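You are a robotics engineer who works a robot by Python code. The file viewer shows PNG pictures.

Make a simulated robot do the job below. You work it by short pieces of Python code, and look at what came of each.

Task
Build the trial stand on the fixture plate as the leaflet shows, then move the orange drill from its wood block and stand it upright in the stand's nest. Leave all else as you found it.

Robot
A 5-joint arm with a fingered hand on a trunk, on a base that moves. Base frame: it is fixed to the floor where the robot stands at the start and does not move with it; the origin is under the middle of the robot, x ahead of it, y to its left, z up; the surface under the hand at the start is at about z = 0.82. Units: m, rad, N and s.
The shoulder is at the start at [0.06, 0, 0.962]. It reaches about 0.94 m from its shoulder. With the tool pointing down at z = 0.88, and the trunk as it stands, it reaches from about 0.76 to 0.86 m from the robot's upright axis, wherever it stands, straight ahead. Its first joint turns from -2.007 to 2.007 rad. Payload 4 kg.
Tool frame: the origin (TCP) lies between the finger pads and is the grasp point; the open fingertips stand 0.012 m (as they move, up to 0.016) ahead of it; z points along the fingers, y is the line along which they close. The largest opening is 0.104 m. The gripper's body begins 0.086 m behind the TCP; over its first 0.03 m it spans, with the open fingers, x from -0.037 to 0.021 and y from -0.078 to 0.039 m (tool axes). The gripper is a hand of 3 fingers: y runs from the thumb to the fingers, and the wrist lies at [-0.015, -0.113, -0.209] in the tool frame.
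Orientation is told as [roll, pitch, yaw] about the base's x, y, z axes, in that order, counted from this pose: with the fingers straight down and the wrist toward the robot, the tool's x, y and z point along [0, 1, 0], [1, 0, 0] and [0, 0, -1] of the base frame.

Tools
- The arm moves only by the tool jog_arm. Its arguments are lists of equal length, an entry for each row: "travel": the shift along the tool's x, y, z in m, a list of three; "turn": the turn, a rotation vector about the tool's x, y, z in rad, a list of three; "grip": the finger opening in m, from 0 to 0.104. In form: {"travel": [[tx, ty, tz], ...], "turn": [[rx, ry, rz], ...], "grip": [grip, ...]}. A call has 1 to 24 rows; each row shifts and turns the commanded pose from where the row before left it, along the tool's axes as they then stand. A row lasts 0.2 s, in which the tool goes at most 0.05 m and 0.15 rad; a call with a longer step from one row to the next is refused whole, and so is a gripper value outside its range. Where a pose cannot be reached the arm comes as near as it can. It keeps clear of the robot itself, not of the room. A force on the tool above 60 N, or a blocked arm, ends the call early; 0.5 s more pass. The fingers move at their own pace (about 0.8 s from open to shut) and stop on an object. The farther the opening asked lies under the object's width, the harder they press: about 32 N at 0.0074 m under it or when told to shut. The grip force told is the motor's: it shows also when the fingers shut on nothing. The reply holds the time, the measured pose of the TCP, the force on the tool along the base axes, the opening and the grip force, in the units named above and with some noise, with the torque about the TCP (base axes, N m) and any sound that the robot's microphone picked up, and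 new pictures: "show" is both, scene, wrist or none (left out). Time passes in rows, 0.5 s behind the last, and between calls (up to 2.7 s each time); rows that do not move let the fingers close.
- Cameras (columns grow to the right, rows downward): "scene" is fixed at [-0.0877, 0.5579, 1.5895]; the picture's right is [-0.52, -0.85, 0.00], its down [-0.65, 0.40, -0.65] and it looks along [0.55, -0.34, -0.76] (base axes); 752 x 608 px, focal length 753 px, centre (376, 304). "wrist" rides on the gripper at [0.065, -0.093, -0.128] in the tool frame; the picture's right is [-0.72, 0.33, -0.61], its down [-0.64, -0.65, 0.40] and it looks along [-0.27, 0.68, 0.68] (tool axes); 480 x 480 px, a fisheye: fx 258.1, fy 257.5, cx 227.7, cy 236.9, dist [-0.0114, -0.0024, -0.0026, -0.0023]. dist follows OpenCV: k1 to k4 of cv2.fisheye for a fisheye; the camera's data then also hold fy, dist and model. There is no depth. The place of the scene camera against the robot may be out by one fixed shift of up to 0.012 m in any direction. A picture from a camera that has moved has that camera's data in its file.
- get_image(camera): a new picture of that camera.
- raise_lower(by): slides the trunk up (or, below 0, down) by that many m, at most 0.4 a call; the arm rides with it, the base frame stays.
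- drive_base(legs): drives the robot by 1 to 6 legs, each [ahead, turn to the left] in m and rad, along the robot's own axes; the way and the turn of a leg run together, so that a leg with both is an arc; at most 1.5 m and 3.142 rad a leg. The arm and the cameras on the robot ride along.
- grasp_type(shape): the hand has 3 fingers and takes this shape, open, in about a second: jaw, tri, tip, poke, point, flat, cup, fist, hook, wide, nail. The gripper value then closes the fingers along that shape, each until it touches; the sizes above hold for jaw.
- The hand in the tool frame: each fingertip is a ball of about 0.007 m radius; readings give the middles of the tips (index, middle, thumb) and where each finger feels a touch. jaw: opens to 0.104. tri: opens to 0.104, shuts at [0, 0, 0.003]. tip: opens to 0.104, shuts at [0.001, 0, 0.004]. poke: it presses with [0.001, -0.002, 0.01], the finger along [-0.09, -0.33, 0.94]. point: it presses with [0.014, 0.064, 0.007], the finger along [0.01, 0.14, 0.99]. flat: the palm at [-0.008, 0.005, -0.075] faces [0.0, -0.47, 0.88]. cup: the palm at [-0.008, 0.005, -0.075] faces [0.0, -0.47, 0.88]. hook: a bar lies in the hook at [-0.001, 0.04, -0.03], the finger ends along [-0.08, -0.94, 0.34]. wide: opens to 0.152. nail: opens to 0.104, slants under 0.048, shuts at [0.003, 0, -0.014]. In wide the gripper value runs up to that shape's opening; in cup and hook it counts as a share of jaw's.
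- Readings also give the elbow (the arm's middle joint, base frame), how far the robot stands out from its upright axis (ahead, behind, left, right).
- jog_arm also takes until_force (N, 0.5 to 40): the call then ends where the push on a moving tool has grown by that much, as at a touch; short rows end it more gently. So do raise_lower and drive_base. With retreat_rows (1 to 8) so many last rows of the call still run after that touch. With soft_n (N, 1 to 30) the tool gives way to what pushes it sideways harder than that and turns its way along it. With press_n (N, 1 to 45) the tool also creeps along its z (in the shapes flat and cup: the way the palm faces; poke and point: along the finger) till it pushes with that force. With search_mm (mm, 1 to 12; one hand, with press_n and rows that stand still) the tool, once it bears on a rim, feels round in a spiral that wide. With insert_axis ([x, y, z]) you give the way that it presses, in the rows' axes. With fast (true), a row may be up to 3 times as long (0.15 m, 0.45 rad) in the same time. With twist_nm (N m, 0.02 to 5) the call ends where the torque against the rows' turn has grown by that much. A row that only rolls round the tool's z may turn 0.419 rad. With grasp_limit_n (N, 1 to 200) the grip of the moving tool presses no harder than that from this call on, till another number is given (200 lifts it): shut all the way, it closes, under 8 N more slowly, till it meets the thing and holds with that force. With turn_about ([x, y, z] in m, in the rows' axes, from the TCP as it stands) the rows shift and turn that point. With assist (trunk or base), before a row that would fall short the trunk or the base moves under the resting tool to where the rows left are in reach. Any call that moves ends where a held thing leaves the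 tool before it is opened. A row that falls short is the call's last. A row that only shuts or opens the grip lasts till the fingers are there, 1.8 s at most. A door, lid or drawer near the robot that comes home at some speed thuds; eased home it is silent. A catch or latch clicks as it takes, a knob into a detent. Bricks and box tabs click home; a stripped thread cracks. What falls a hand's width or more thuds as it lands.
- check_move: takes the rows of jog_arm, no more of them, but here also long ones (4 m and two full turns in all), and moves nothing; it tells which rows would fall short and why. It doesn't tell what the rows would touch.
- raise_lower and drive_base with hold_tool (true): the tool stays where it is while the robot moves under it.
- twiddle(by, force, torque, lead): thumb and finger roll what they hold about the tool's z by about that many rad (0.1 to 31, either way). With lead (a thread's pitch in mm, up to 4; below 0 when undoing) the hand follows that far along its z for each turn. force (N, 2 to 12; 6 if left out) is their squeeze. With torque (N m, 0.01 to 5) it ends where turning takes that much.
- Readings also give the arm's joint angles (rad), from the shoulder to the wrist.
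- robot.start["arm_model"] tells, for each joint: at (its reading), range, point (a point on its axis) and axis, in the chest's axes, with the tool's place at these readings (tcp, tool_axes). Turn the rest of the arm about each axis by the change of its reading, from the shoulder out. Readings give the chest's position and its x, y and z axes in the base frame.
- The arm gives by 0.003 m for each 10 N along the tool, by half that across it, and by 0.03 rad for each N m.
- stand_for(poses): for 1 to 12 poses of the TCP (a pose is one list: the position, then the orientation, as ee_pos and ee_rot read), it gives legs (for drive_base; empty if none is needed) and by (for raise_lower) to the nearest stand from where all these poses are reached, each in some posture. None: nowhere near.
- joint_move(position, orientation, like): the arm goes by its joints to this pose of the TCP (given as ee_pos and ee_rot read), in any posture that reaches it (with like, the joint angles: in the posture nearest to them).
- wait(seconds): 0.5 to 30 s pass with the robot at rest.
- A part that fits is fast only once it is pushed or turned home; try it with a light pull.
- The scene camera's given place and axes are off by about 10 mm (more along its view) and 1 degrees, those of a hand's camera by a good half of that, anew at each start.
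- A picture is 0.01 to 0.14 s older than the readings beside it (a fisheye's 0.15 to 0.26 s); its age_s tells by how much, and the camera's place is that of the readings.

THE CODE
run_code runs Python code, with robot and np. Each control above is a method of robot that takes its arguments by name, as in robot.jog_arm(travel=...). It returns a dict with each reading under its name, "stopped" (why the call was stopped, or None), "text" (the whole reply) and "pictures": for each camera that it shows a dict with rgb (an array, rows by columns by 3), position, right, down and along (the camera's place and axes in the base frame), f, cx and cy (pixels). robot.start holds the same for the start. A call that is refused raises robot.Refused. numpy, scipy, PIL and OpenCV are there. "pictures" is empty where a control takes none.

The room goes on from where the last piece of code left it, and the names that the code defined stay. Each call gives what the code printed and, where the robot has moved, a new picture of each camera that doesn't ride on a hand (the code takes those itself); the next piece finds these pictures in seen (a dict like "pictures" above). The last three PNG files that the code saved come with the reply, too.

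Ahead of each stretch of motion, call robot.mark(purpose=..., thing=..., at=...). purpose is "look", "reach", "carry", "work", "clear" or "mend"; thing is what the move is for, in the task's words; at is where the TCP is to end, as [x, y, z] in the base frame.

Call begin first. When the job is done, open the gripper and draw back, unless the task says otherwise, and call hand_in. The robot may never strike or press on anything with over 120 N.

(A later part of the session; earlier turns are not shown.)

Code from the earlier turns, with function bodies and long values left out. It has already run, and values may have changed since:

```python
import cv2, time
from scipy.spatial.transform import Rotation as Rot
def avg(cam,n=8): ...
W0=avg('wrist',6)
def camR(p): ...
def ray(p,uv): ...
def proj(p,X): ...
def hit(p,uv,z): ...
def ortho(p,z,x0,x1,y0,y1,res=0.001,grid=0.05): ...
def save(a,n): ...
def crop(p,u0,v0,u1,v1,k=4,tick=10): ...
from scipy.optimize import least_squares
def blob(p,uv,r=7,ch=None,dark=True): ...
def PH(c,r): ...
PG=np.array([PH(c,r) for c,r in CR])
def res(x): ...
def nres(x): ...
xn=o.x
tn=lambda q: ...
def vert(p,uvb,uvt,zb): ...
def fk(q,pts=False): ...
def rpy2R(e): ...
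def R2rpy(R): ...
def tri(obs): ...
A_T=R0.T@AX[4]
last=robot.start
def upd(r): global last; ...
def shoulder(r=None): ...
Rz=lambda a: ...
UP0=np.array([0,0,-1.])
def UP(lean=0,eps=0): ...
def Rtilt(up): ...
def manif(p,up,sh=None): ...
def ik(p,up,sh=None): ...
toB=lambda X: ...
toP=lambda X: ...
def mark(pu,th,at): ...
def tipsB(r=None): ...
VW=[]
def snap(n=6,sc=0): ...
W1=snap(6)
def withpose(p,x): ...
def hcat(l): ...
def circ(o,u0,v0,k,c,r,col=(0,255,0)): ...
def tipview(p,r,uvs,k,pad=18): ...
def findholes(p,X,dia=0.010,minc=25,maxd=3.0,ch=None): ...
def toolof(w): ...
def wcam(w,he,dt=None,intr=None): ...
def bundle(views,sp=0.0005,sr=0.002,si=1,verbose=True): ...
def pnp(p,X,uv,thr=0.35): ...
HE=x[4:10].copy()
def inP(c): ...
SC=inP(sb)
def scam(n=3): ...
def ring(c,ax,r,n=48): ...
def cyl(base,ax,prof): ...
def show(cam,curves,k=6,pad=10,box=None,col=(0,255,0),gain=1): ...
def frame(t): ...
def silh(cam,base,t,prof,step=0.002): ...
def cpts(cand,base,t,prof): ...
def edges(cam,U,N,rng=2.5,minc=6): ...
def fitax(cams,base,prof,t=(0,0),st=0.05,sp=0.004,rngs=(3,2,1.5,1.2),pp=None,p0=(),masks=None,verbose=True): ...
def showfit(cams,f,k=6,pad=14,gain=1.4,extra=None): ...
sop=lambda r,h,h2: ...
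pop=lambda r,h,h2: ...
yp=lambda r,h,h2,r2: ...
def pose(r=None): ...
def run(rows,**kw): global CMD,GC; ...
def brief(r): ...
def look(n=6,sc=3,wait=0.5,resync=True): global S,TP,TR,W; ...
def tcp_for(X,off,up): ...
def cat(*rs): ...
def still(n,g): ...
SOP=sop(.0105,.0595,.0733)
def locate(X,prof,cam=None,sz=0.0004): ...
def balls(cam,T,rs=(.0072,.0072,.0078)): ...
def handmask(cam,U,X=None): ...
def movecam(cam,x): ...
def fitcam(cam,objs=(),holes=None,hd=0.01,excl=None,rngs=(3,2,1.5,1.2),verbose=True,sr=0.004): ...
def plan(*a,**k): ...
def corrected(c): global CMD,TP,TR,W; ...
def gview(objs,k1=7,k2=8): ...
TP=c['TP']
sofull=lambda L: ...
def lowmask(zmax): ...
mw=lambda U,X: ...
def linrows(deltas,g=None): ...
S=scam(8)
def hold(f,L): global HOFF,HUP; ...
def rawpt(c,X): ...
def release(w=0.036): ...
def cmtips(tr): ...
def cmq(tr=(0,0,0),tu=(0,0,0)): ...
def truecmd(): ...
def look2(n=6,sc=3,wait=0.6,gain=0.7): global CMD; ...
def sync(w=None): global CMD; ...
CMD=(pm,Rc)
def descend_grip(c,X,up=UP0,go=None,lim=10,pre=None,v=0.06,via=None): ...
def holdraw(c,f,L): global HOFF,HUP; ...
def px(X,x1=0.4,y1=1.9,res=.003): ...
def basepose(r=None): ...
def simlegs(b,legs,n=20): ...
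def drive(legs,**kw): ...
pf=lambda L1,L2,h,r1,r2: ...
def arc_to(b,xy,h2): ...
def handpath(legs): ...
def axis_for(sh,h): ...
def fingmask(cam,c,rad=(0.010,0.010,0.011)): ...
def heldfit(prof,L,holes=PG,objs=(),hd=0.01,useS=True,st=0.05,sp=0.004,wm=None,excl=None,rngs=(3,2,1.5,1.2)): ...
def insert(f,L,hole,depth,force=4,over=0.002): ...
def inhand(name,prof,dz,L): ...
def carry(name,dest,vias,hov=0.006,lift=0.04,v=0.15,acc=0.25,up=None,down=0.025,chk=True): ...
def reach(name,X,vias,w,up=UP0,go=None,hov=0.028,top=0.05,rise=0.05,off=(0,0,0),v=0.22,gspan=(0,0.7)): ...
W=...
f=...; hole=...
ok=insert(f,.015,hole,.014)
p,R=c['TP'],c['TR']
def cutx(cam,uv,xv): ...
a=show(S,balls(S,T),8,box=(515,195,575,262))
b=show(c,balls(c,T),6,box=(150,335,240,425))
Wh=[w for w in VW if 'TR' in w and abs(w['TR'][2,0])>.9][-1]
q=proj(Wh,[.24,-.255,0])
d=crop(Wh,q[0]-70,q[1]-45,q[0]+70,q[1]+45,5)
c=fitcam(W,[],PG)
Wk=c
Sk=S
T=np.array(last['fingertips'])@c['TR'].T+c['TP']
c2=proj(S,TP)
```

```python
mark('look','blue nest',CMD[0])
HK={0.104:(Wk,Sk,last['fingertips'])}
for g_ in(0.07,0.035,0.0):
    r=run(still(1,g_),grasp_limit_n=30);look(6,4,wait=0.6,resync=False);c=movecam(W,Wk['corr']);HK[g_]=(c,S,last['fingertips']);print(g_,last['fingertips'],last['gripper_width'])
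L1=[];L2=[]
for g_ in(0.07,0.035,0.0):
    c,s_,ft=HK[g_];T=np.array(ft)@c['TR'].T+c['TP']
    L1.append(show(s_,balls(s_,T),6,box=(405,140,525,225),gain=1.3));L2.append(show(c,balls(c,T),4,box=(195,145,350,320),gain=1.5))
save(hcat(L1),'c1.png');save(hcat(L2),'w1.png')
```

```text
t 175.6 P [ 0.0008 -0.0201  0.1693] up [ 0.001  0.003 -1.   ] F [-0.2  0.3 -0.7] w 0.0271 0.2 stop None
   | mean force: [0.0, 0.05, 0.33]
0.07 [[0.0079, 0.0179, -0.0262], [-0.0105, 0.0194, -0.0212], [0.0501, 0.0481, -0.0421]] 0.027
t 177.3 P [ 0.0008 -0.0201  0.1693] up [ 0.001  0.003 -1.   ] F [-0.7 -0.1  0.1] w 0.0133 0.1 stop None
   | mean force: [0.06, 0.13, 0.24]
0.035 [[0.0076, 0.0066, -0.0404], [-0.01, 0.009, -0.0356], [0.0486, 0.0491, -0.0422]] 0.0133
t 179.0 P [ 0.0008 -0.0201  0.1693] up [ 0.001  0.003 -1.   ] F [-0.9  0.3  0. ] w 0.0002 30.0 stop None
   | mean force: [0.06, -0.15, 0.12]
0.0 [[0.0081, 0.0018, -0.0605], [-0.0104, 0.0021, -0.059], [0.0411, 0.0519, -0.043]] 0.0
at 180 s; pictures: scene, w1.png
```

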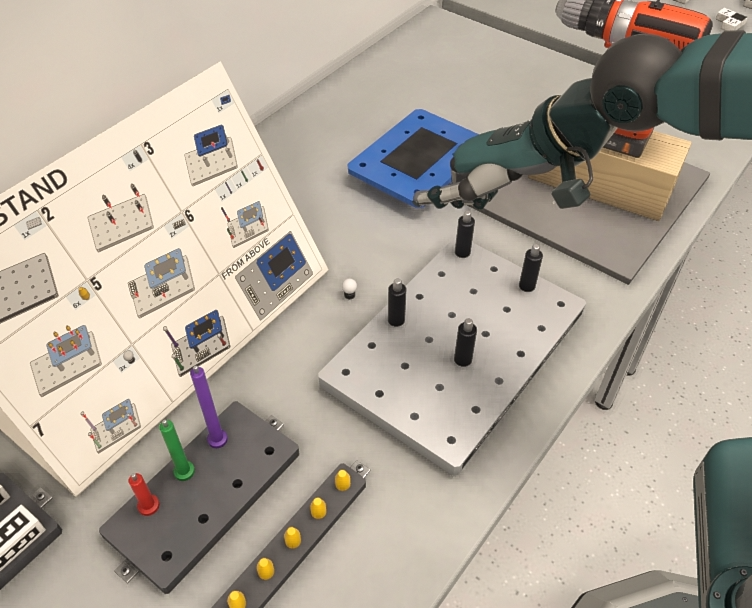

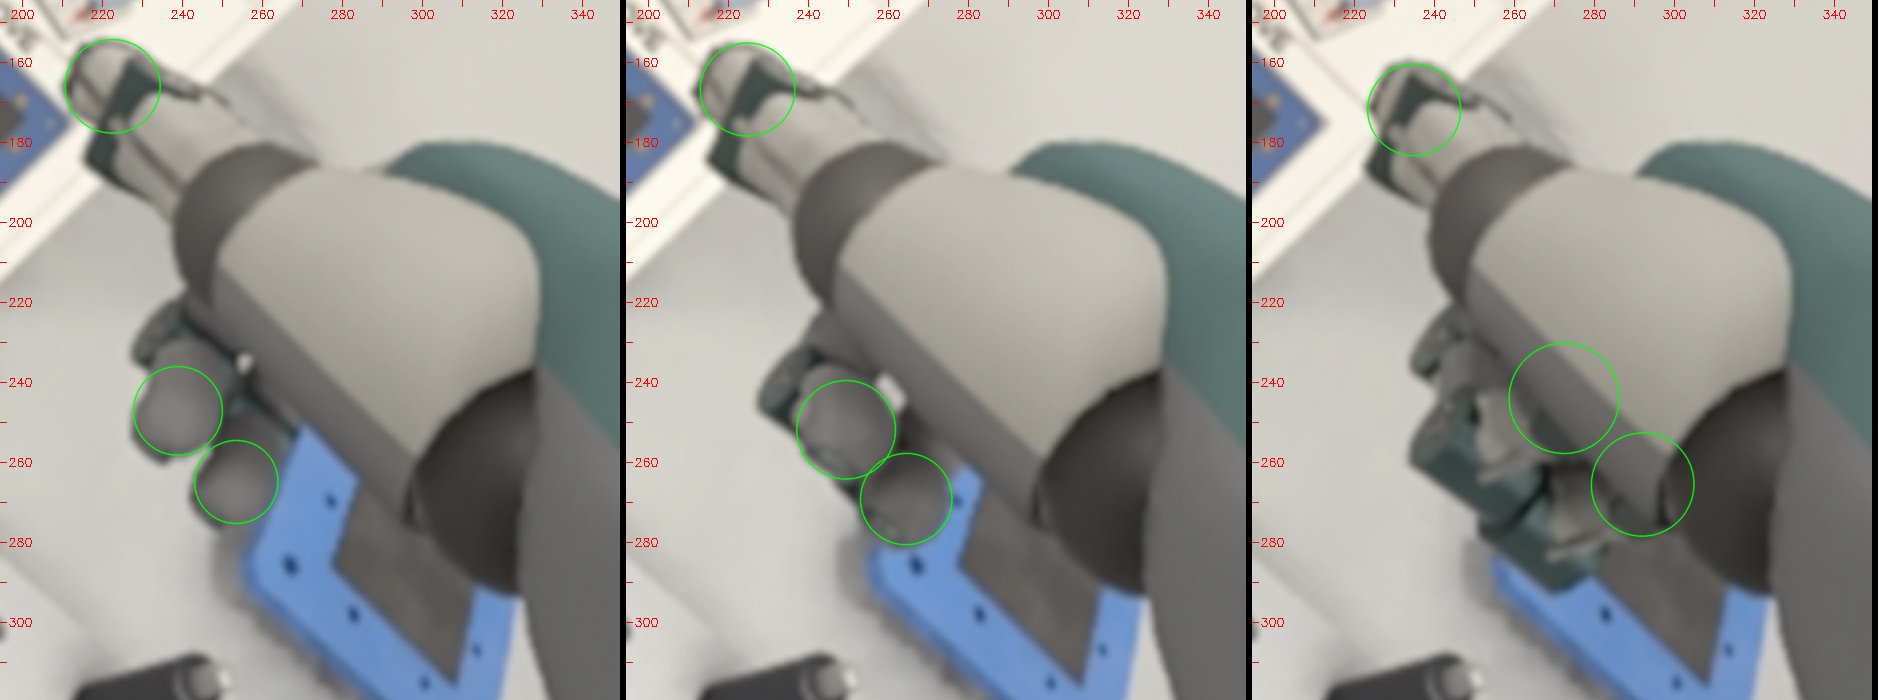

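View /workdir/runs/start0/c1.png

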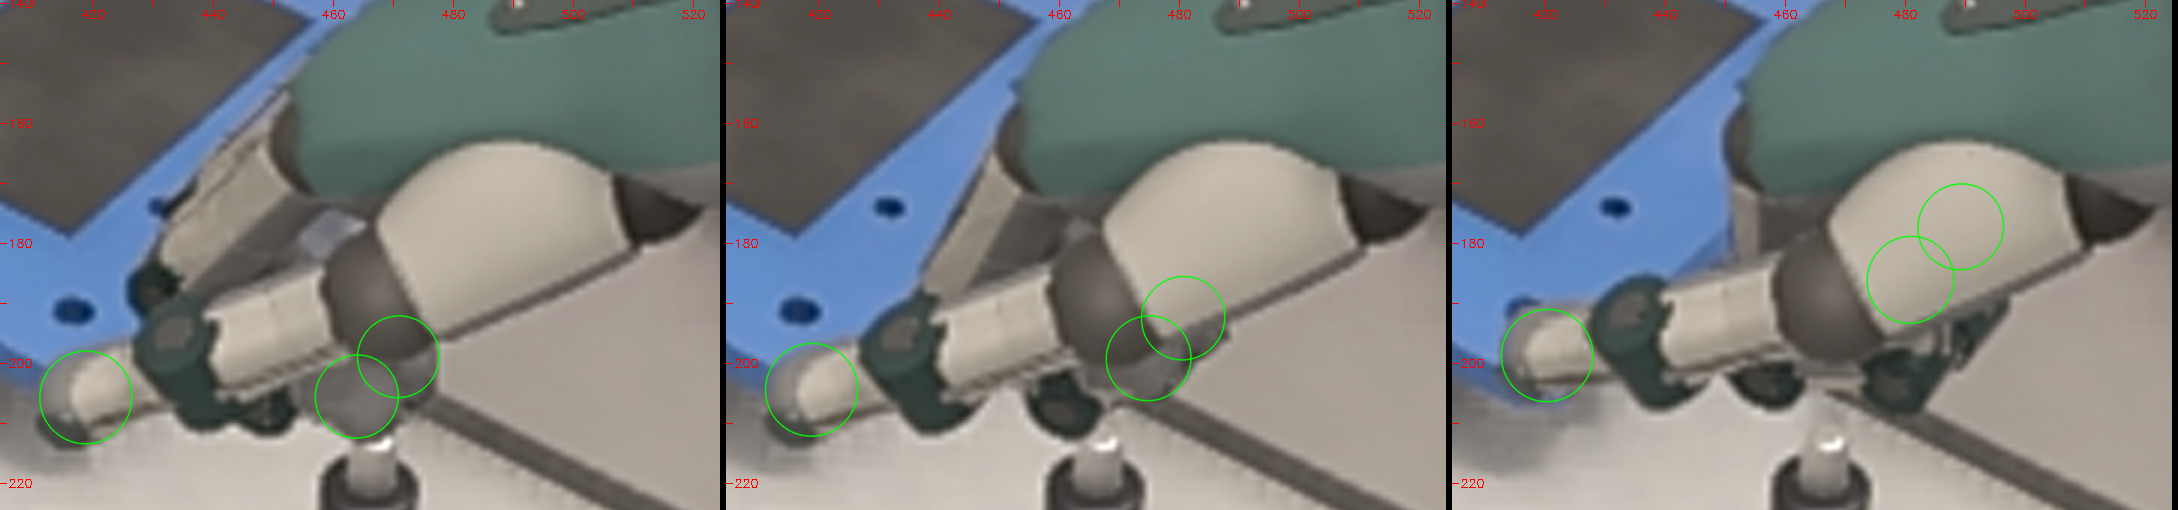

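```python
p,R=Wk['TP'],Wk['TR']
def tt(a,b,c=Wk,s=Sk):
    X,e=tri([(s,a),(c,b)]);q=R.T@(X-p);n=np.array([0,-.47,.88]);t=np.array([0,.88,.47]);d=q-[0,.005,-.075]
    return q,'t %.4f n %.4f'%(d@t,d@n),e,'mm/px s %.2f w %.2f'%(np.linalg.norm(X-s['position'])/753e-3,np.linalg.norm(X-c['position'])/258e-3)
print('CMC',tt((512,170.5),(325,265)));print('MCP',tt((468.5,190),(262,204)));print('thenar',tt((491,180),(290,228)));print('IP',tt((436.5,200.5),(231,180)))
print('idx PIP',cutx(Sk,(427,181),.011),'MCP',cutx(Sk,(457,163),.012))
try:
    import mujoco;print('mujoco')
except Exception as e:print(e)
```

```text
CMC (array([ 0.0079, -0.028 , -0.0947]), 't -0.0383 n -0.0018', [0.0005, 0.0005], 'mm/px s 0.99 w 0.37')
MCP (array([ 0.0291,  0.0051, -0.0702]), 't 0.0024 n 0.0042', [0.0011, 0.0011], 'mm/px s 1.00 w 0.48')
thenar (array([ 0.0203, -0.0132, -0.0847]), 't -0.0206 n 0.0001', [0.0005, 0.0005], 'mm/px s 0.99 w 0.41')
IP (array([ 0.0419,  0.0326, -0.05  ]), 't 0.0361 n 0.0090', [0.0006, 0.0006], 'mm/px s 1.02 w 0.60')
idx PIP [ 0.011   0.0622 -0.0406] MCP [ 0.012   0.0291 -0.0801]
mujoco
at 180 s; pictures: none, as the robot has not moved
```

```python
w1=inP(wcam(W1,HE)[0]);NC=np.array([xn[0],xn[1],xn[2]])
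# correct that early view with the nest's holes
NHL=np.array([[.05,.075,0],[.05,-.075,0],[-.05,-.075,0],[-.05,.075,0],[.045,.03,0],[.045,-.03,0],[0,-.065,0],[-.045,-.03,0],[-.045,.03,0],[0,.065,0]])
print(proj(w1,NC+NHL[[1,2]]),W1['holes'][1])
for z in(-.02,-.023):print(z,hit(w1,[(21,72.8),(49,72.3),(77,73.2)],z)-NC*[1,1,0],hit(Wh,[(367.5,129.5),(356,139.5),(329,162.5)],z)-NC*[1,1,0])
bp=lambda R_,h,rc,hc:[(0,rc),(hc,rc)]+[(h+R_*np.sin(a),R_*np.cos(a)) for a in np.linspace(-.7,1.5,9)]
c=movecam(Wk,np.zeros(6));c.pop('_g',None)
fb=fitax([SC,c],[.16,.014,-.021],None,pp=bp,p0=(.0088,.0187,.0065,.011),st=0.001);print(proj(c,fb['base']))
save(showfit([SC,c],fb,14,6),'c1.png')
tipsI=np.array([HK[g][2][0][1:] for g in(.104,.07,.035,0.)]);tipsM=np.array([HK[g][2][1][1:] for g in(.104,.07,.035,0.)])
def fing(m,L,q):
    a=np.cumsum(q);P=[np.array(m)]
    for l,t in zip(L,a):P.append(P[-1]+l*np.array([np.cos(t),np.sin(t)]))   # angle from +y toward +z
    return np.array(P)
def rI(x):
    m,L,q0,q1,qw,qj=x[:2],x[2:5],x[5:8],x[8:11],x[11:14],x[14:17];E=[]
    for g,t,s_ in zip((.104,.07,.035,0),tipsI,(.0005,.0005,.0005,.001)):E.append((fing(m,L,q1+(q0-q1)*g/.104)[3]-t)/s_)
    E.append((fing(m,L,q0)[1]-[.0622,-.0406])/.0015);E.append((m-[.029,-.079])/.003)
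    E.append((fing(m,L,qw)[1:]-[[.068,-.0506],[.0805,-.027],[.0821,-.0146]]).ravel()/.0015)
    E.append((fing(m,L,qj)[1:]-[[.039,-.0274],[.034,-.003],[.0252,.0044]]).ravel()/.002)
    E.append([(q0[1]+q0[0]+q0[2]-np.radians(160))/.08,(q1[2]-.7*q1[1])/.3,(q0[2]-.6*q0[1])/.3])
    return np.concatenate(E)
o=least_squares(rI,np.r_[.029,-.079,.049,.027,.013,.87,1.2,.7,1.6,1.7,1.2,.6,.5,.3,1.4,.4,.6]);xi=o.x;print(o.cost,xi[:5],np.degrees(xi[5:11]))
def rM(x):
    m,k,q0,q1=x[:2],x[2],x[3:6],x[6:9];E=[]
    for g,t,s_ in zip((.104,.07,.035,0),tipsM,(.0005,.0005,.0005,.001)):E.append((fing(m,xi[2:5]*k,q1+(q0-q1)*g/.104)[3]-t)/s_)
    return np.concatenate(E+[(m-xi[:2])/.003,[(k-1.08)/.05],(x[3:9]-xi[5:11])/.05])
o=least_squares(rM,np.r_[xi[:2],1.08,xi[5:11]]);xm=o.x;print(o.cost,xm[:3],np.degrees(xm[3:]))
tn_=lambda P:np.stack([(P-[.005,-.075])@[.883,.47],(P-[.005,-.075])@[-.47,.883]],-1)
for g in(.104,.085,.07,.05,.035,.025):print(g,(tn_(fing(xi[:2],xi[2:5],xi[8:11]+(xi[5:8]-xi[8:11])*g/.104))*1e3).round().tolist(),(tn_(fing(xm[:2],xi[2:5]*xm[2],xm[6:9]+(xm[3:6]-xm[6:9])*g/.104))*1e3).round().tolist())
```

```text
[[89.0216 37.4882]
 [92.2312 61.3196]] [[89.0177 38.4529]
 [92.2953 62.1859]]
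-0.02 [[-0.0486  0.0501 -0.02  ]
 [-0.0488 -0.0028 -0.02  ]
 [-0.0482 -0.0561 -0.02  ]] [[-0.0479 -0.043  -0.02  ]
 [-0.0474 -0.0084 -0.02  ]
 [-0.0459  0.0593 -0.02  ]]
-0.023 [[-0.044   0.0501 -0.023 ]
 [-0.0442 -0.0034 -0.023 ]
 [-0.0436 -0.0573 -0.023 ]] [[-0.0429 -0.0488 -0.023 ]
 [-0.0425 -0.0135 -0.023 ]
 [-0.0409  0.0555 -0.023 ]]
fit [ 0.1593  0.0135 -0.0209] tilt [-0. -0.] bias [ 0.06 -0.07] [0.0088 0.019  0.007  0.0223] n [67, 70] med px 0.16 sd [0.0002 0.0001 0.0004 0.0011 0.001 ]
[169.7282 229.5472]
27.486652371079305 [ 0.0337 -0.0741  0.0429  0.0265  0.013 ] [ 48.7458  77.5629  38.6281  93.2975 114.7534  42.0866]
29.11113386808607 [ 0.0388 -0.0742  1.1083] [ 50.1568  77.4763  39.3138  93.1651 113.605   40.3218]
0.104 [[26.0, -13.0], [66.0, 2.0], [62.0, 29.0], [53.0, 38.0]] [[30.0, -15.0], [74.0, 3.0], [69.0, 32.0], [59.0, 41.0]]
0.085 [[26.0, -13.0], [63.0, 8.0], [53.0, 32.0], [41.0, 38.0]] [[30.0, -15.0], [71.0, 9.0], [59.0, 35.0], [47.0, 42.0]]
0.07 [[26.0, -13.0], [61.0, 12.0], [46.0, 34.0], [33.0, 37.0]] [[30.0, -15.0], [69.0, 13.0], [52.0, 37.0], [38.0, 41.0]]
0.05 [[26.0, -13.0], [57.0, 17.0], [36.0, 34.0], [23.0, 34.0]] [[30.0, -15.0], [64.0, 18.0], [41.0, 37.0], [27.0, 37.0]]
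0.035 [[26.0, -13.0], [53.0, 20.0], [30.0, 33.0], [17.0, 30.0]] [[30.0, -15.0], [60.0, 22.0], [34.0, 35.0], [20.0, 32.0]]
0.025 [[26.0, -13.0], [51.0, 22.0], [26.0, 31.0], [14.0, 26.0]] [[30.0, -15.0], [58.0, 24.0], [30.0, 34.0], [17.0, 29.0]]
at 180 s; pictures: c1.png
```

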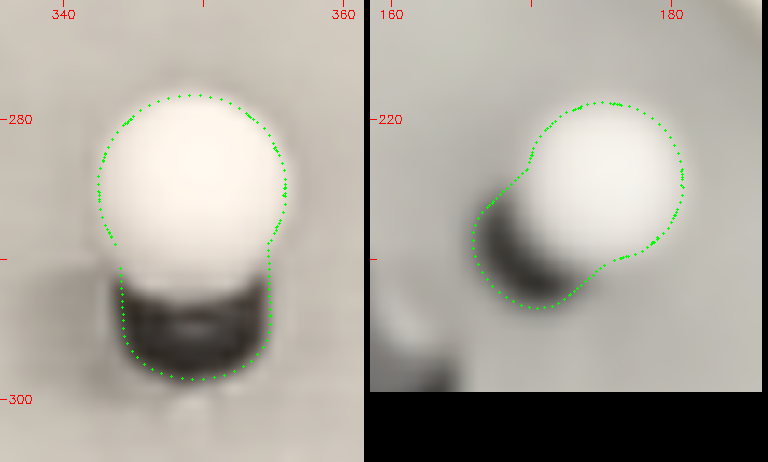

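```python
import mujoco
def TN(x,t,n): return np.array([x,.005+.883*t-.47*n,-.075+.47*t+.883*n])
fs=lambda v:' '.join('%.5f'%a for a in v)
def build(mass=.3,mu=.5,pad=.007,then=.013,blk=.045):
    def cap(a,b,r,n):return f'<geom name="{n}" type="capsule" fromto="{fs(a)} {fs(b)}" size="{r}"/>'
    def finger(n,x0,x1,m,L):
        dx=(x1-x0)/sum(L)
        return f'''<body pos="{x0} {m[0]} {m[1]}"><joint name="{n}0"/>{cap([0,0,0],[dx*L[0],L[0],0],.0085,n+'prox')}
        <body pos="{dx*L[0]} {L[0]} 0"><joint name="{n}1"/>{cap([0,0,0],[dx*L[1],L[1],0],.0078,n+'mid')}
        <body pos="{dx*L[1]} {L[1]} 0"><joint name="{n}2"/>{cap([0,0,0],[dx*L[2],L[2],0],.0072,n+'dist')}</body></body></body>'''
    th=[TN(.008,-.038,-.002),TN(.029,.002,.004),TN(.042,.036,.009),TN(.049,.054,.0104)]
    xml=f'''<mujoco><option timestep="0.001" cone="elliptic" impratio="10" integrator="implicitfast"/><compiler angle="radian"/>
    <default><geom friction="{mu} .003 .0001" condim="4" solref="0.01 1"/><joint axis="1 0 0" damping="0.05" armature="0.0005"/>
    <default class="h"><geom contype="2" conaffinity="1"/></default></default>
    <worldbody><geom name="table" type="plane" size="1 1 .1" pos="0 0 -.021" friction=".5 .003 .0001"/><geom name="block" type="box" size="{blk} .055 .0102" pos="0 0 -.0108" friction=".5 .003 .0001" priority="1"/>
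    <body name="nest" pos="0 0 .0045"><freejoint/><geom name="nest" type="box" size=".07 .095 .005" mass="{mass}"/></body>
    <body name="mc" mocap="true"/>
    <body name="hand" childclass="h" gravcomp="1"><freejoint/><inertial pos="0 0 -.05" mass="1.5" diaginertia=".01 .01 .01"/>
    <geom name="palm" type="box" size=".024 .038 .013" pos="{fs(TN(-.004,-.017,-.013))}" euler="0.489 0 0"/>
    {cap(TN(-.02,.011,pad-.009),TN(.013,.011,pad-.009),.009,'pad')}{cap(th[0]*.7+th[1]*.3,th[0]*.3+th[1]*.7,then,'thenar')}{cap(th[1],th[2],.0095,'thp')}{cap(th[2],th[3],.0078,'thd')}
    <geom name="ring" type="cylinder" size=".037" fromto="{fs(np.array([-.015,-.071,-.153])+A_T*.025)} {fs(np.array([-.015,-.071,-.153])-A_T*.02)}"/>
    <geom name="cam" type="sphere" size=".018" pos=".069 -.102 -.147"/>
    {finger('i',.012,.008,xi[:2],xi[2:5])}{finger('m',-.010,-.010,xm[:2],xi[2:5]*xm[2])}</body></worldbody>
    <equality><weld body1="mc" body2="hand" relpose="0 0 0 1 0 0 0" solref="0.03 1"/></equality>
    <actuator>'''+''.join(f'<position joint="{n}{i}" kp="{k}"/>' for n in 'im' for i,k in enumerate((6,3,1)))+'</actuator></mujoco>'
    return mujoco.MjModel.from_xml_string(xml)
def UPP(roll=0,pitch=0):
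    """up vector: palm level, rolled (thumb side up +) and pitched (wrist end up +), degrees"""
    r,p_=np.radians(roll),np.radians(pitch);v=TN(np.sin(r),-np.sin(p_)*np.cos(r),-np.cos(p_)*np.cos(r))-TN(0,0,0);return v/np.linalg.norm(v)
def Rlevel(up):
    """tool axes with this up vector and the tool's x across the nest's depth"""
    ex=np.array([1.,0,0])-up*up[0];ex/=np.linalg.norm(ex);return np.stack([np.cross(ex,up),ex,up],0)
PIV=TN(-.001,.036,.03)
def simulate(keys,F=15,log=True,**kw):
    m=build(**kw);d=mujoco.MjData(m)
    def ps(k):
        R=Rlevel(UPP(k[4],k[5]));return np.array(k[1:4])-R@PIV,Rot.from_matrix(R).as_quat()[[3,0,1,2]]
    qf=lambda gi,gm:np.r_[xi[8:11]+(xi[5:8]-xi[8:11])*gi/.104,xm[6:9]+(xm[3:6]-xm[6:9])*gm/.104]
    K=np.array(keys,float);p,q=ps(K[0]);d.qpos[7:10]=p;d.qpos[10:14]=q;g=np.array([K[0,6]]*2);d.qpos[14:]=qf(*g);nx=1;f6=np.zeros(6);mx=0
    names=[m.geom(i).name for i in range(m.ngeom)]
    for i in range(int(K[-1,0]*1000)+1):
        k=np.array([np.interp(i/1000,K[:,0],K[:,j]) for j in range(7)]);d.mocap_pos[0],d.mocap_quat[0]=ps(k);C={};ff=np.zeros(2)
        for j in range(d.ncon):
            mujoco.mj_contactForce(m,d,j,f6);a,b=names[d.contact[j].geom1],names[d.contact[j].geom2];key=a+'-'+b if 'nest' not in(a,b) else (a if b=='nest' else b);C[key]=C.get(key,0)+f6[0]
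        ff=np.array([np.hypot(d.actuator_force[0]/.04,0)*0+max(d.actuator_force[0]/.045,d.actuator_force[1]/.035),max(d.actuator_force[3]/.05,d.actuator_force[4]/.038)])
        for j in range(2):g[j]=max(k[6],g[j]-0.00006*np.clip((F-ff[j])/3,-1,1)) if k[6]<g[j] else k[6]
        d.ctrl[:]=qf(*g);mujoco.mj_step(m,d)
        if nx<len(K) and i>=K[nx,0]*1000-1:
            nx+=1;Rn=d.xmat[1].reshape(3,3);Rh=d.xmat[3].reshape(3,3);u=Rh.T@Rn[:,2];e=Rh.T@(d.xpos[1]+Rn@[.07,0,0]-d.xpos[3])
            if log or nx==len(K):print('t%.1f'%(i/1000),'nest',(d.xpos[1]*1e3).round(),np.degrees(Rot.from_matrix(Rn).as_euler('xyz')).round(1),'g',g.round(3),'inhand roll %.1f pitch %.1f'%(np.degrees(np.arcsin(u[0])),-np.degrees(np.arcsin(u[1]*.883+u[2]*.47))),'edge t,n',(tn_(e[1:])*1e3).round(),{a:round(b,1) for a,b in C.items() if b>.05})
    return m,d
# keys: time, pivot x,y,z (nest frame), roll, pitch, grip
keys=[[0,.095,0,.0005,0,0,.07],[1,.066,0,.0005,0,0,.07],[2,.072,0,.002,0,0,.05],[3,.074,0,.006,3,0,.03],[4,.074,0,.008,5,0,0.],[5,.074,0,.04,8,0,0],[6,.074,0,.04,8,0,0]]
for kw in(dict(),dict(mass=.72),dict(mu=.35)):print(kw);m,d=simulate(keys,**kw)
```

```text
{}
t1.0 nest [-7. -0.  4.] [-0.  -0.   0.5] g [0.07 0.07] inhand roll -0.0 pitch 0.1 edge t,n [31. 26.] {'block': np.float64(1.6), 'idist': np.float64(1.3)}
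t2.0 nest [-9. -1.  6.] [-0.  -3.   0.6] g [0.05 0.05] inhand roll -0.0 pitch 3.0 edge t,n [25. 22.] {'block': np.float64(1.9), 'idist': np.float64(1.0)}
t3.0 nest [-12.  -0.   9.] [-0.8 -6.6 -0.1] g [0.03 0.03] inhand roll 3.8 pitch 6.6 edge t,n [19. 19.] {'block': np.float64(1.7), 'thp': np.float64(3.8), 'idist': np.float64(5.4)}
t4.0 nest [-17.   1.  13.] [-4.2 -8.4 -1.3] g [0.005 0.   ] inhand roll 9.3 pitch 8.1 edge t,n [14. 15.] {'block': np.float64(0.2), 'pad': np.float64(10.9), 'thp': np.float64(9.1), 'idist': np.float64(14.5), 'mdist': np.float64(9.1)}
t5.0 nest [-15.  -1.  30.] [ -0.9 -19.   -0. ] g [0.006 0.   ] inhand roll 8.4 pitch 18.8 edge t,n [14. 15.] {'pad': np.float64(10.4), 'thp': np.float64(9.0), 'idist': np.float64(14.2), 'mdist': np.float64(10.0)}
t6.0 nest [-13.  -0.  23.] [ -0.9 -27.8  -0.8] g [0.006 0.   ] inhand roll 8.5 pitch 27.7 edge t,n [11. 14.] {'block': np.float64(0.8), 'pad': np.float64(7.9), 'thp': np.float64(9.1), 'idist': np.float64(12.7), 'mdist': np.float64(7.3)}
{'mass': 0.72}
t1.0 nest [-3. -0.  4.] [-0.  -0.   0.3] g [0.07 0.07] inhand roll -0.0 pitch 0.1 edge t,n [35. 26.] {'block': np.float64(5.5), 'idist': np.float64(3.3)}
t2.0 nest [-6. -0.  6.] [-0.  -2.5  0.5] g [0.05 0.05] inhand roll -0.0 pitch 2.6 edge t,n [28. 23.] {'block': np.float64(4.5), 'idist': np.float64(2.6)}
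t3.0 nest [-9. -0.  8.] [-0.  -6.3  0.1] g [0.03 0.03] inhand roll 3.0 pitch 6.3 edge t,n [23. 20.] {'block': np.float64(3.6), 'thp': np.float64(5.5), 'idist': np.float64(7.5), 'mdist': np.float64(1.4)}
t4.0 nest [-14.   2.  13.] [-4.7 -7.9 -1.9] g [0.007 0.   ] inhand roll 10.0 pitch 7.4 edge t,n [18. 15.] {'block': np.float64(2.4), 'pad': np.float64(8.2), 'thp': np.float64(10.2), 'idist': np.float64(14.4), 'mdist': np.float64(9.4)}
t5.0 nest [-10.  -1.  23.] [ -1.4 -25.4  -0.3] g [0.01 0.  ] inhand roll 8.7 pitch 25.0 edge t,n [16. 15.] {'block': np.float64(1.8), 'pad': np.float64(8.7), 'thp': np.float64(9.8), 'idist': np.float64(13.1), 'mdist': np.float64(11.9)}
t6.0 nest [-10.  -1.  24.] [ -0.8 -26.8  -0.1] g [0.01 0.  ] inhand roll 8.2 pitch 26.5 edge t,n [15. 14.] {'block': np.float64(1.9), 'pad': np.float64(8.3), 'thp': np.float64(10.1), 'idist': np.float64(13.1), 'mdist': np.float64(11.2)}
{'mu': 0.35}
t1.0 nest [-1.  0.  5.] [-0.  -0.9  0.6] g [0.07 0.07] inhand roll -0.0 pitch 1.0 edge t,n [37. 24.] {'block': np.float64(1.8), 'idist': np.float64(1.3)}
t2.0 nest [-2.  0.  6.] [-0.  -2.4  0.6] g [0.05 0.05] inhand roll 0.1 pitch 2.4 edge t,n [32. 23.] {'block': np.float64(1.7), 'thp': np.float64(2.3), 'idist': np.float64(3.7)}
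t3.0 nest [-7.  2. 12.] [-4.3 -5.3 -0.5] g [0.03 0.03] inhand roll 7.2 pitch 5.2 edge t,n [25. 17.] {'block': np.float64(1.4), 'thp': np.float64(3.1), 'idist': np.float64(4.8)}
t4.0 nest [-12.   2.  16.] [-5.2 -5.8 -1.6] g [0.006 0.   ] inhand roll 10.3 pitch 5.4 edge t,n [20. 15.] {'pad': np.float64(10.8), 'thp': np.float64(7.9), 'idist': np.float64(13.4), 'mdist': np.float64(8.6)}
t5.0 nest [-12.   2.  45.] [-2.3 -7.1 -1.8] g [0.006 0.   ] inhand roll 10.3 pitch 6.8 edge t,n [19. 15.] {'pad': np.float64(10.4), 'thp': np.float64(8.9), 'idist': np.float64(14.1), 'mdist': np.float64(8.3)}
t6.0 nest [-12.   2.  44.] [-2.3 -8.9 -1.6] g [0.007 0.   ] inhand roll 10.5 pitch 8.6 edge t,n [19. 15.] {'pad': np.float64(10.3), 'thp': np.float64(8.9), 'idist': np.float64(13.9), 'mdist': np.float64(8.4)}
at 180 s; pictures: none, as the robot has not moved
```

```python
import os;print(os.cpu_count())
_M={}
def simulate(keys,F=15,log=True,dz=0,dx=0,**kw):
    key=tuple(sorted(kw.items()))
    if key not in _M:_M[key]=build(**kw)
    m=_M[key];d=mujoco.MjData(m);K=np.array(keys,float);K[:,3]+=dz;K[:,1]+=dx
    Ts=np.arange(0,K[-1,0]+1e-6,0.005);KK=np.stack([np.interp(Ts,K[:,0],K[:,j]) for j in range(7)],1)
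    Rk=Rot.from_matrix([Rlevel(UPP(k[4],k[5])) for k in K]);from scipy.spatial.transform import Slerp
    Rs=Slerp(K[:,0],Rk)(np.clip(Ts,0,K[-1,0]));PS=KK[:,1:4]-Rs.apply(PIV);QS=Rs.as_quat()[:,[3,0,1,2]]
    qf=lambda gi,gm:np.r_[xi[8:11]+(xi[5:8]-xi[8:11])*gi/.104,xm[6:9]+(xm[3:6]-xm[6:9])*gm/.104]
    d.qpos[7:10]=PS[0];d.qpos[10:14]=QS[0];g=[K[0,6]]*2;d.qpos[14:]=qf(*g);nx=1;f6=np.zeros(6);names=[m.geom(i).name for i in range(m.ngeom)];out=[]
    for i,t in enumerate(Ts):
        d.mocap_pos[0]=PS[i];d.mocap_quat[0]=QS[i];a=d.actuator_force;ff=(max(a[0]/.045,a[1]/.035),max(a[3]/.05,a[4]/.038));k6=KK[i,6]
        for j in range(2):g[j]=max(k6,g[j]-0.0002*min(1,max(-1,(F-ff[j])/4))) if k6<g[j] else k6
        d.ctrl[:]=qf(*g);mujoco.mj_step(m,d,5)
        if nx<len(K) and t>=K[nx,0]-1e-6:
            nx+=1;C={}
            for j in range(d.ncon):
                mujoco.mj_contactForce(m,d,j,f6);a,b=names[d.contact[j].geom1],names[d.contact[j].geom2];kk=a+'-'+b if 'nest' not in(a,b) else (a if b=='nest' else b);C[kk]=C.get(kk,0)+float(f6[0])
            Rn=d.xmat[1].reshape(3,3);Rh=d.xmat[3].reshape(3,3);u=Rh.T@Rn[:,2];e=tn_((Rh.T@(d.xpos[1]+Rn@[.07,0,0]-d.xpos[3]))[1:])
            ro,pi_=np.degrees(np.arcsin(u[0])),-np.degrees(np.arcsin(u[1]*.883+u[2]*.47));out.append((d.xpos[1].copy(),ro,pi_,e,C))
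            if log==True or (log==2 and nx==len(K)):print('t%.1f'%t,'nest',(d.xpos[1]*1e3).round(),np.degrees(Rot.from_matrix(Rn).as_euler('xyz')).round(1),'g',np.round(g,3),'roll %.1f pitch %.1f'%(ro,pi_),'edge',(e*1e3).round(),{a:round(b,1) for a,b in C.items() if b>.05})
    return out
t=time.time()
keys=[[0,.095,0,-.002,0,0,.07],[1,.070,0,-.002,0,0,.07],[2,.070,0,.005,6,0,.07],[3,.066,0,.005,10,0,.06],[4,.070,0,.003,12,-2,.04],[5,.071,0,.002,12,-2,.03],[6,.071,0,.002,12,-2,0.],[7,.071,0,.04,12,-2,0],[9,.071,0,.04,12,-2,0]]
for kw in(dict(),dict(mass=.72,mu=.8)):print(kw);simulate(keys,**kw)
print(time.time()-t)
```

```text
2
{}
t1.0 nest [0. 0. 4.] [0. 0. 0.] g [0.07 0.07] roll 0.0 pitch 0.0 edge [35. 24.] {'block': 2.9}
t2.0 nest [-0. -0.  7.] [ 0.  -3.3 -0. ] g [0.07 0.07] roll 5.6 pitch 3.3 edge [36. 24.] {'block': 1.8, 'idist': 1.1}
t3.0 nest [-5. -0.  8.] [-0.  -4.9  0.3] g [0.06 0.06] roll 9.7 pitch 4.9 edge [34. 21.] {'block': 1.9, 'idist': 1.1}
t4.0 nest [-6. -0.  9.] [-0.  -6.1  0.2] g [0.04 0.04] roll 11.8 pitch 4.3 edge [30. 17.] {'block': 1.7, 'idist': 1.2}
t5.0 nest [-7. -1.  9.] [ 0.  -6.4  0.2] g [0.03 0.03] roll 11.8 pitch 4.5 edge [28. 15.] {'block': 1.7, 'idist-block': 0.8, 'pad': 2.1, 'idist': 3.3}
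t6.0 nest [-7. -1.  9.] [ 0.9 -6.2  0.3] g [0.011 0.006] roll 11.0 pitch 4.9 edge [27. 15.] {'block': 0.8, 'idist-block': 10.2, 'mdist-block': 13.2, 'pad': 4.6, 'thp': 4.9, 'idist': 11.7}
t7.0 nest [-11.  -2.  46.] [ 1.7 -4.9  1.7] g [0.005 0.   ] roll 10.1 pitch 2.6 edge [24. 15.] {'pad': 10.0, 'thenar': 0.8, 'thp': 8.2, 'idist': 14.2, 'mdist': 7.9}
t9.0 nest [-12.  -3.  48.] [ 1.6 -5.8  2. ] g [0.005 0.   ] roll 10.2 pitch 3.6 edge [24. 15.] {'pad': 9.8, 'thp': 8.9, 'idist': 14.0, 'mdist': 7.7}
{'mass': 0.72, 'mu': 0.8}
t1.0 nest [0. 0. 4.] [0. 0. 0.] g [0.07 0.07] roll 0.0 pitch 0.0 edge [35. 24.] {'block': 7.1}
t2.0 nest [-0. -0.  7.] [ 0. -3. -0.] g [0.07 0.07] roll 5.6 pitch 3.0 edge [36. 24.] {'block': 4.3, 'idist': 2.6}
t3.0 nest [-7. -1.  7.] [-0.  -4.4  0.3] g [0.06 0.06] roll 9.7 pitch 4.5 edge [33. 22.] {'block': 4.6, 'idist': 2.6}
t4.0 nest [-10.  -1.   8.] [-0.  -5.6  0.2] g [0.04 0.04] roll 11.8 pitch 3.8 edge [26. 18.] {'block': 4.5, 'idist': 2.5}
t5.0 nest [-11.  -1.   8.] [ 0.  -6.4  0. ] g [0.03 0.03] roll 11.8 pitch 4.5 edge [24. 16.] {'block': 4.5, 'pad': 1.0, 'idist': 3.6}
t6.0 nest [-11.  -1.   8.] [ 0.3 -6.3  0.2] g [0.013 0.006] roll 11.4 pitch 5.0 edge [22. 15.] {'block': 4.2, 'idist-block': 10.0, 'mdist-block': 13.3, 'pad': 6.2, 'idist': 9.0}
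t7.0 nest [-10.  -5.  23.] [  0.1 -25.6   3.5] g [0.009 0.   ] roll 9.2 pitch 23.1 edge [19. 13.] {'block': 1.6, 'pad': 12.6, 'thp': 8.3, 'idist': 15.6, 'mdist': 13.3}
t9.0 nest [-10.  -5.  25.] [  0.5 -26.5   4.4] g [0.009 0.   ] roll 8.3 pitch 24.0 edge [18. 14.] {'block': 1.5, 'pad': 11.4, 'thp': 7.5, 'idist': 13.8, 'mdist': 11.0}
1.4177277088165283
at 180 s; pictures: none, as the robot has not moved
```

```python
YSH=-0.012;YG=0.002
def Rlevel(up): return manif(np.array([.06,YG,0.]),up,np.array([-.68,YSH,0]))
keys=[[0,.095,YG,-.002,0,0,.07],[1,.070,YG,-.002,0,0,.07],[2,.0705,YG,.006,7,-1,.07],[3,.072,YG,.006,11,-3,.05],[4,.0725,YG,.005,12,-4,.035],[5,.072,YG,.006,12,-5,.025],[6,.072,YG,.010,12,-5,0.],[7,.072,YG,.04,11,0,0],[9,.072,YG,.04,11,0,0]]
simulate(keys)
for kw in(dict(mass=.2,mu=.8),dict(mass=.35,mu=.35),dict(mass=.72,mu=.5),dict(mass=.72,mu=.8),dict(pad=.002),dict(pad=.01,then=.011),dict(then=.016),dict(dz=.0015),dict(dz=-.0015),dict(dx=.002),dict(dx=-.002),dict(blk=.049)):print(kw,end=' ');simulate(keys,log=2,**kw)
for r_ in(0,12):R=Rlevel(UPP(r_,0));print(r_,np.degrees(np.arctan2(R[0,0],R[1,0])))
# wood block and drill
print('block',hit(SC,[(529,177.5),(661,220)],-.011),hit(SC,[(536,133),(675,175.5),(690.5,141.5),(556,102)],.072))
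print(vert(SC,(528.5,177.5),(536.5,133),-.011),vert(SC,(661,220),(675.5,175.5),-.011))
```

```text
t1.0 nest [0. 0. 4.] [0. 0. 0.] g [0.07 0.07] roll 0.0 pitch 0.0 edge [35. 24.] {'block': 2.9}
t2.0 nest [-0. -0.  7.] [ 0.  -3.7 -0. ] g [0.07 0.07] roll 6.4 pitch 2.8 edge [35. 23.] {'block': 1.8, 'idist': 1.1}
t3.0 nest [-4. -0.  9.] [-0.  -5.8  0.4] g [0.05 0.05] roll 10.2 pitch 2.9 edge [30. 20.] {'block': 1.8, 'idist': 1.1}
t4.0 nest [-7. -0.  9.] [-0.1 -7.5  0.7] g [0.035 0.035] roll 11.1 pitch 3.6 edge [27. 16.] {'block': 1.8, 'idist': 1.1}
t5.0 nest [-9. -1. 10.] [ 0.9 -7.9  1.6] g [0.025 0.025] roll 10.0 pitch 2.8 edge [25. 15.] {'block': 1.7, 'pad': 2.4, 'thp': 0.5, 'idist': 4.1}
t6.0 nest [-13.  -2.  12.] [ 1.2 -9.6  3.1] g [0.005 0.   ] roll 9.4 pitch 4.1 edge [22. 14.] {'pad': 9.7, 'thenar': 1.3, 'thp': 8.6, 'idist': 14.0, 'mdist': 8.7}
t7.0 nest [-12.  -3.  44.] [ 0.2 -8.7  3.4] g [0.005 0.   ] roll 9.5 pitch 8.0 edge [22. 14.] {'pad': 9.6, 'thp': 9.8, 'idist': 14.3, 'mdist': 8.4}
t9.0 nest [-11.  -3.  41.] [ -0.7 -13.    4. ] g [0.006 0.   ] roll 9.3 pitch 12.7 edge [21. 13.] {'pad': 9.4, 'thp': 9.8, 'idist': 13.9, 'mdist': 8.6}
{'mass': 0.2, 'mu': 0.8} t9.0 nest [-14.  -3.  48.] [ 1.  -6.3  3.2] g [0.004 0.   ] roll 9.0 pitch 6.0 edge [20. 14.] {'pad': 9.4, 'thp': 9.8, 'idist': 13.9, 'mdist': 7.4}
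{'mass': 0.35, 'mu': 0.35} t9.0 nest [-7. -2. 45.] [-1.  -8.9  3.5] g [0.007 0.   ] roll 10.5 pitch 8.6 edge [26. 14.] {'pad': 9.2, 'thp': 9.6, 'idist': 13.9, 'mdist': 8.4}
{'mass': 0.72, 'mu': 0.5} t9.0 nest [-7. -3. 25.] [ -2.3 -27.6   4.9] g [0.01 0.  ] roll 7.2 pitch 27.2 edge [20. 12.] {'block': 1.2, 'pad': 9.5, 'thp': 9.5, 'idist': 13.6, 'mdist': 11.3}
{'mass': 0.72, 'mu': 0.8} t9.0 nest [-8. -5. 25.] [ -1.8 -27.4   5.4] g [0.008 0.   ] roll 6.4 pitch 26.9 edge [19. 12.] {'block': 1.3, 'pad': 10.8, 'thp': 8.3, 'idist': 13.8, 'mdist': 11.3}
{'pad': 0.002} t9.0 nest [-14.   1.  50.] [-3.3 -6.1 -0. ] g [0.001 0.   ] roll 13.7 pitch 6.2 edge [20. 12.] {'palm': 5.5, 'thenar': 0.6, 'thp': 9.4, 'idist': 14.1, 'mdist': 4.3}
{'pad': 0.01, 'then': 0.011} t9.0 nest [-9. -2. 44.] [ 2.6 -8.4  3.2] g [0.009 0.   ] roll 7.1 pitch 7.6 edge [25. 16.] {'pad': 11.5, 'thp': 9.6, 'idist': 13.8, 'mdist': 10.4}
{'then': 0.016} t9.0 nest [-8. -1. 45.] [-0.9 -9.6  0.9] g [0.007 0.   ] roll 10.7 pitch 9.4 edge [25. 13.] {'pad': 9.4, 'thenar': 1.2, 'thp': 8.8, 'idist': 13.9, 'mdist': 8.4}
{'dz': 0.0015} t9.0 nest [-12.  -4.  39.] [ -0.7 -16.3   4.6] g [0.006 0.   ] roll 8.4 pitch 16.0 edge [19. 13.] {'pad': 9.6, 'thp': 9.8, 'idist': 13.9, 'mdist': 8.9}
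{'dz': -0.0015} t9.0 nest [-10.  -4.  40.] [ -1.  -12.3   6. ] g [0.006 0.   ] roll 9.3 pitch 12.0 edge [22. 13.] {'pad': 9.3, 'thp': 9.9, 'idist': 13.9, 'mdist': 8.5}
{'dx': 0.002} t9.0 nest [-10.  -3.  39.] [ -0.7 -14.8   4.1] g [0.006 0.   ] roll 8.9 pitch 14.5 edge [20. 13.] {'pad': 9.5, 'thp': 9.8, 'idist': 13.9, 'mdist': 8.8}
{'dx': -0.002} t9.0 nest [-12.  -3.  43.] [ -0.6 -10.9   3.9] g [0.006 0.   ] roll 9.7 pitch 10.6 edge [23. 13.] {'pad': 9.3, 'thp': 9.8, 'idist': 13.9, 'mdist': 8.4}
{'blk': 0.049} t9.0 nest [-12.  -3.  38.] [ -0.6 -15.4   4. ] g [0.006 0.   ] roll 8.7 pitch 15.1 edge [20. 13.] {'pad': 9.6, 'thp': 9.8, 'idist': 13.9, 'mdist': 8.8}
0 0.09103324184087438
12 6.212291127038198
block [[ 0.0873 -0.3292 -0.011 ]
 [-0.1095 -0.3632 -0.011 ]] [[ 0.0888 -0.3258  0.072 ]
 [-0.1061 -0.3584  0.072 ]
 [-0.0934 -0.4422  0.072 ]
 [ 0.1031 -0.4104  0.072 ]]
(array([ 0.0879, -0.3287, -0.011 ]), np.float64(0.08144907809250489), np.float64(0.0012540931831340602)) (array([-0.1095, -0.3632, -0.011 ]), np.float64(0.08023044239063203), np.float64(0.0036076505541809503))
at 180 s; pictures: none, as the robot has not moved
```

```python
_b=build
def build(**kw):
    m=_b(**kw);m.opt.noslip_iterations=5;return m
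_M={}
keys=[[0,.095,YG,-.0045,3,0,.055],[1,.0725,YG,-.0045,3,0,.055],[2,.073,YG,.001,9,-1,.05],[3,.0735,YG,.001,12,-2,.04],[4,.074,YG,.001,13,-3,.03],[5,.074,YG,.002,12,-3,.024],[6,.074,YG,.006,11,-3,0.],[7,.074,YG,.04,11,0,0],[9,.074,YG,.04,11,0,0]]
simulate(keys)
for kw in(dict(mass=.2,mu=.8),dict(mass=.35,mu=.35),dict(mass=.72,mu=.5),dict(mass=.72,mu=.8),dict(pad=.002),dict(pad=.01,then=.011),dict(then=.016),dict(dz=.0015),dict(dz=-.0015),dict(dx=.002),dict(dx=-.002),dict(blk=.049)):print(kw,end=' ');simulate(keys,log=2,**kw)
```

```text
t1.0 nest [0. 0. 4.] [0. 0. 0.] g [0.055 0.055] roll 3.0 pitch 0.0 edge [32. 21.] {'block': 2.9}
t2.0 nest [-0.  0.  7.] [ 0.  -2.9  0. ] g [0.05 0.05] roll 8.4 pitch 1.9 edge [33. 20.] {'block': 1.7, 'idist': 1.2}
t3.0 nest [-1.  0.  8.] [-0.  -4.6  0.2] g [0.04 0.04] roll 11.3 pitch 2.7 edge [32. 17.] {'block': 1.7, 'idist': 1.3}
t4.0 nest [-3. -0.  8.] [ 0.  -5.3  0.6] g [0.03 0.03] roll 12.1 pitch 2.3 edge [29. 16.] {'block': 1.8, 'pad': 2.5, 'idist': 3.6}
t5.0 nest [-5. -1.  9.] [ 1.1 -5.7  1.2] g [0.024 0.024] roll 10.2 pitch 2.5 edge [28. 15.] {'block': 1.6, 'pad': 2.7, 'thp': 0.9, 'idist': 4.9}
t6.0 nest [-9. -2. 12.] [ 0.5 -6.6  2.1] g [0.006 0.   ] roll 9.8 pitch 3.3 edge [24. 14.] {'pad': 9.8, 'thenar': 1.4, 'thp': 8.3, 'idist': 14.1, 'mdist': 8.7}
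t7.0 nest [-9. -1. 48.] [ 0.8 -3.9  2. ] g [0.005 0.   ] roll 9.7 pitch 3.4 edge [24. 14.] {'pad': 9.8, 'thenar': 1.2, 'thp': 8.6, 'idist': 14.5, 'mdist': 8.5}
t9.0 nest [-9. -1. 50.] [ 0.9 -4.   1.9] g [0.005 0.   ] roll 9.7 pitch 3.6 edge [23. 14.] {'pad': 9.6, 'thenar': 0.6, 'thp': 9.0, 'idist': 14.5, 'mdist': 8.1}
{'mass': 0.2, 'mu': 0.8} t9.0 nest [-11.  -2.  50.] [ 1.  -4.3  1.8] g [0.004 0.   ] roll 9.4 pitch 4.0 edge [21. 14.] {'pad': 9.6, 'thenar': 2.5, 'thp': 8.0, 'idist': 15.0, 'mdist': 7.5}
{'mass': 0.35, 'mu': 0.35} t9.0 nest [-6. -1. 51.] [ 0.6 -3.8  1.5] g [0.005 0.   ] roll 10.0 pitch 3.4 edge [26. 15.] {'pad': 9.5, 'thp': 9.2, 'idist': 14.3, 'mdist': 8.1}
{'mass': 0.72, 'mu': 0.5} t9.0 nest [-4. -0. 27.] [ -2.8 -25.6   1.3] g [0.012 0.   ] roll 9.8 pitch 25.4 edge [22. 12.] {'block': 0.7, 'pad': 9.5, 'thp': 9.8, 'idist': 13.7, 'mdist': 12.5}
{'mass': 0.72, 'mu': 0.8} t9.0 nest [-5. -1. 26.] [ -1.9 -26.4   1.6] g [0.01 0.  ] roll 8.7 pitch 25.9 edge [20. 12.] {'block': 0.4, 'pad': 10.7, 'thp': 10.1, 'idist': 15.7, 'mdist': 13.8}
{'pad': 0.002} t9.0 nest [-10.   1.  52.] [-3.6 -5.2 -0.6] g [0.001 0.   ] roll 14.1 pitch 5.2 edge [22. 12.] {'palm': 5.5, 'thenar': 3.2, 'thp': 8.1, 'idist': 15.4, 'mdist': 4.6}
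{'pad': 0.01, 'then': 0.011} t9.0 nest [-5. -1. 51.] [ 4.2 -1.3  2.3] g [0.008 0.   ] roll 6.7 pitch 0.5 edge [27. 17.] {'pad': 11.9, 'thp': 9.0, 'ring': 0.2, 'idist': 14.1, 'mdist': 10.3}
{'then': 0.016} t9.0 nest [-3.  0. 47.] [-1.2 -7.8 -0.6] g [0.008 0.   ] roll 11.4 pitch 7.7 edge [29. 14.] {'pad': 9.5, 'thenar': 3.8, 'thp': 6.9, 'idist': 14.9, 'mdist': 8.8}
{'dz': 0.0015} t9.0 nest [-10.  -1.  52.] [ 1.  -4.3  2.1] g [0.004 0.   ] roll 9.5 pitch 3.9 edge [22. 14.] {'pad': 9.6, 'thenar': 0.3, 'thp': 9.3, 'idist': 14.5, 'mdist': 8.1}
{'dz': -0.0015} t9.0 nest [-7. -2. 49.] [ 0.7 -3.6  2.7] g [0.005 0.   ] roll 9.8 pitch 3.3 edge [25. 15.] {'pad': 9.6, 'thenar': 1.0, 'thp': 8.7, 'idist': 14.5, 'mdist': 8.1}
{'dx': 0.002} t9.0 nest [-8. -1. 50.] [ 1.  -4.4  1.8] g [0.004 0.   ] roll 9.5 pitch 4.0 edge [22. 14.] {'pad': 9.7, 'thp': 9.5, 'idist': 14.5, 'mdist': 8.1}
{'dx': -0.002} t9.0 nest [-10.  -1.  51.] [ 0.8 -3.7  1.9] g [0.005 0.   ] roll 9.8 pitch 3.3 edge [24. 15.] {'pad': 9.6, 'thenar': 0.9, 'thp': 8.8, 'idist': 14.5, 'mdist': 8.1}
{'blk': 0.049} t9.0 nest [-10.  -1.  49.] [ 0.9 -4.8  1.2] g [0.005 0.   ] roll 9.6 pitch 4.4 edge [22. 14.] {'pad': 9.7, 'thp': 9.5, 'idist': 14.5, 'mdist': 8.1}
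at 180 s; pictures: none, as the robot has not moved
```

```python
YSH=0.012
for YG in(.002,.008):simulate([[k[0],k[1],YG]+k[3:] for k in keys],log=2)
YG=.004
b=basepose();dist=(toP(shoulder())[1]-(NC[1]+YSH))/-np.sin(b[2]);print(dist)
mark('reach','blue nest',toB(NC+[.085,0,-.01]))
drive([[dist,0]])
def hookp(x,z,roll,pitch,c=None,y=None):
    X=np.array([NC[0]+x,NC[1]+(YG if y is None else y),z]);up=UPP(roll,pitch)
    return tcp_for(X if c is None else rawpt(c,X),PIV,up),up
g,up=hookp(.10,0.06,3,0)
rows=plan([g+[0,0,0.05],g],ups=[up,up],grip=0.055,vs=[0.18,0.1],blend=0.04,gspan=(0,.4));print(robot.check_move(**rows)['text'].split('\n')[0])
run(rows);look2(8,4);print(last['fingertips'])
save(crop(W,0,0,480,480,2,20),'w1.png')
```

```text
t9.0 nest [-9. -1. 50.] [ 0.8 -4.3  2. ] g [0.004 0.   ] roll 9.5 pitch 3.9 edge [23. 14.] {'pad': 9.5, 'thenar': 0.4, 'thp': 9.3, 'idist': 14.5, 'mdist': 8.1}
t9.0 nest [-9. -1. 50.] [ 0.9 -4.2  2. ] g [0.004 0.   ] roll 9.5 pitch 3.8 edge [24. 13.] {'pad': 9.2, 'thenar': 0.6, 'thp': 9.5, 'idist': 14.5, 'mdist': 8.1}
0.19289634990196983
t 181.4 P [ 0.0808 -0.1956  0.1698] up [ 0.001  0.002 -1.   ] F [-0.1  0.3 -0.3] w 0.0 29.5 stop None
base [-0.4576 -0.1893] -65.3 shoulder [-0.4325 -0.2439  0.1173]
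every row is in reach
t 184.0 P [ 0.3356 -0.2481  0.0222] up [ 0.053  0.47  -0.881] F [-0.6  0.4  0.5] w 0.0211 0.1 stop None
servo resid (tool) mm [ 0.2  2.2 -0.3] rad [-0.001  0.     0.002]
[[0.0078, 0.0116, -0.0313], [-0.0097, 0.0129, -0.027], [0.0486, 0.0482, -0.0415]]
at 185 s; pictures: scene, w1.png
```

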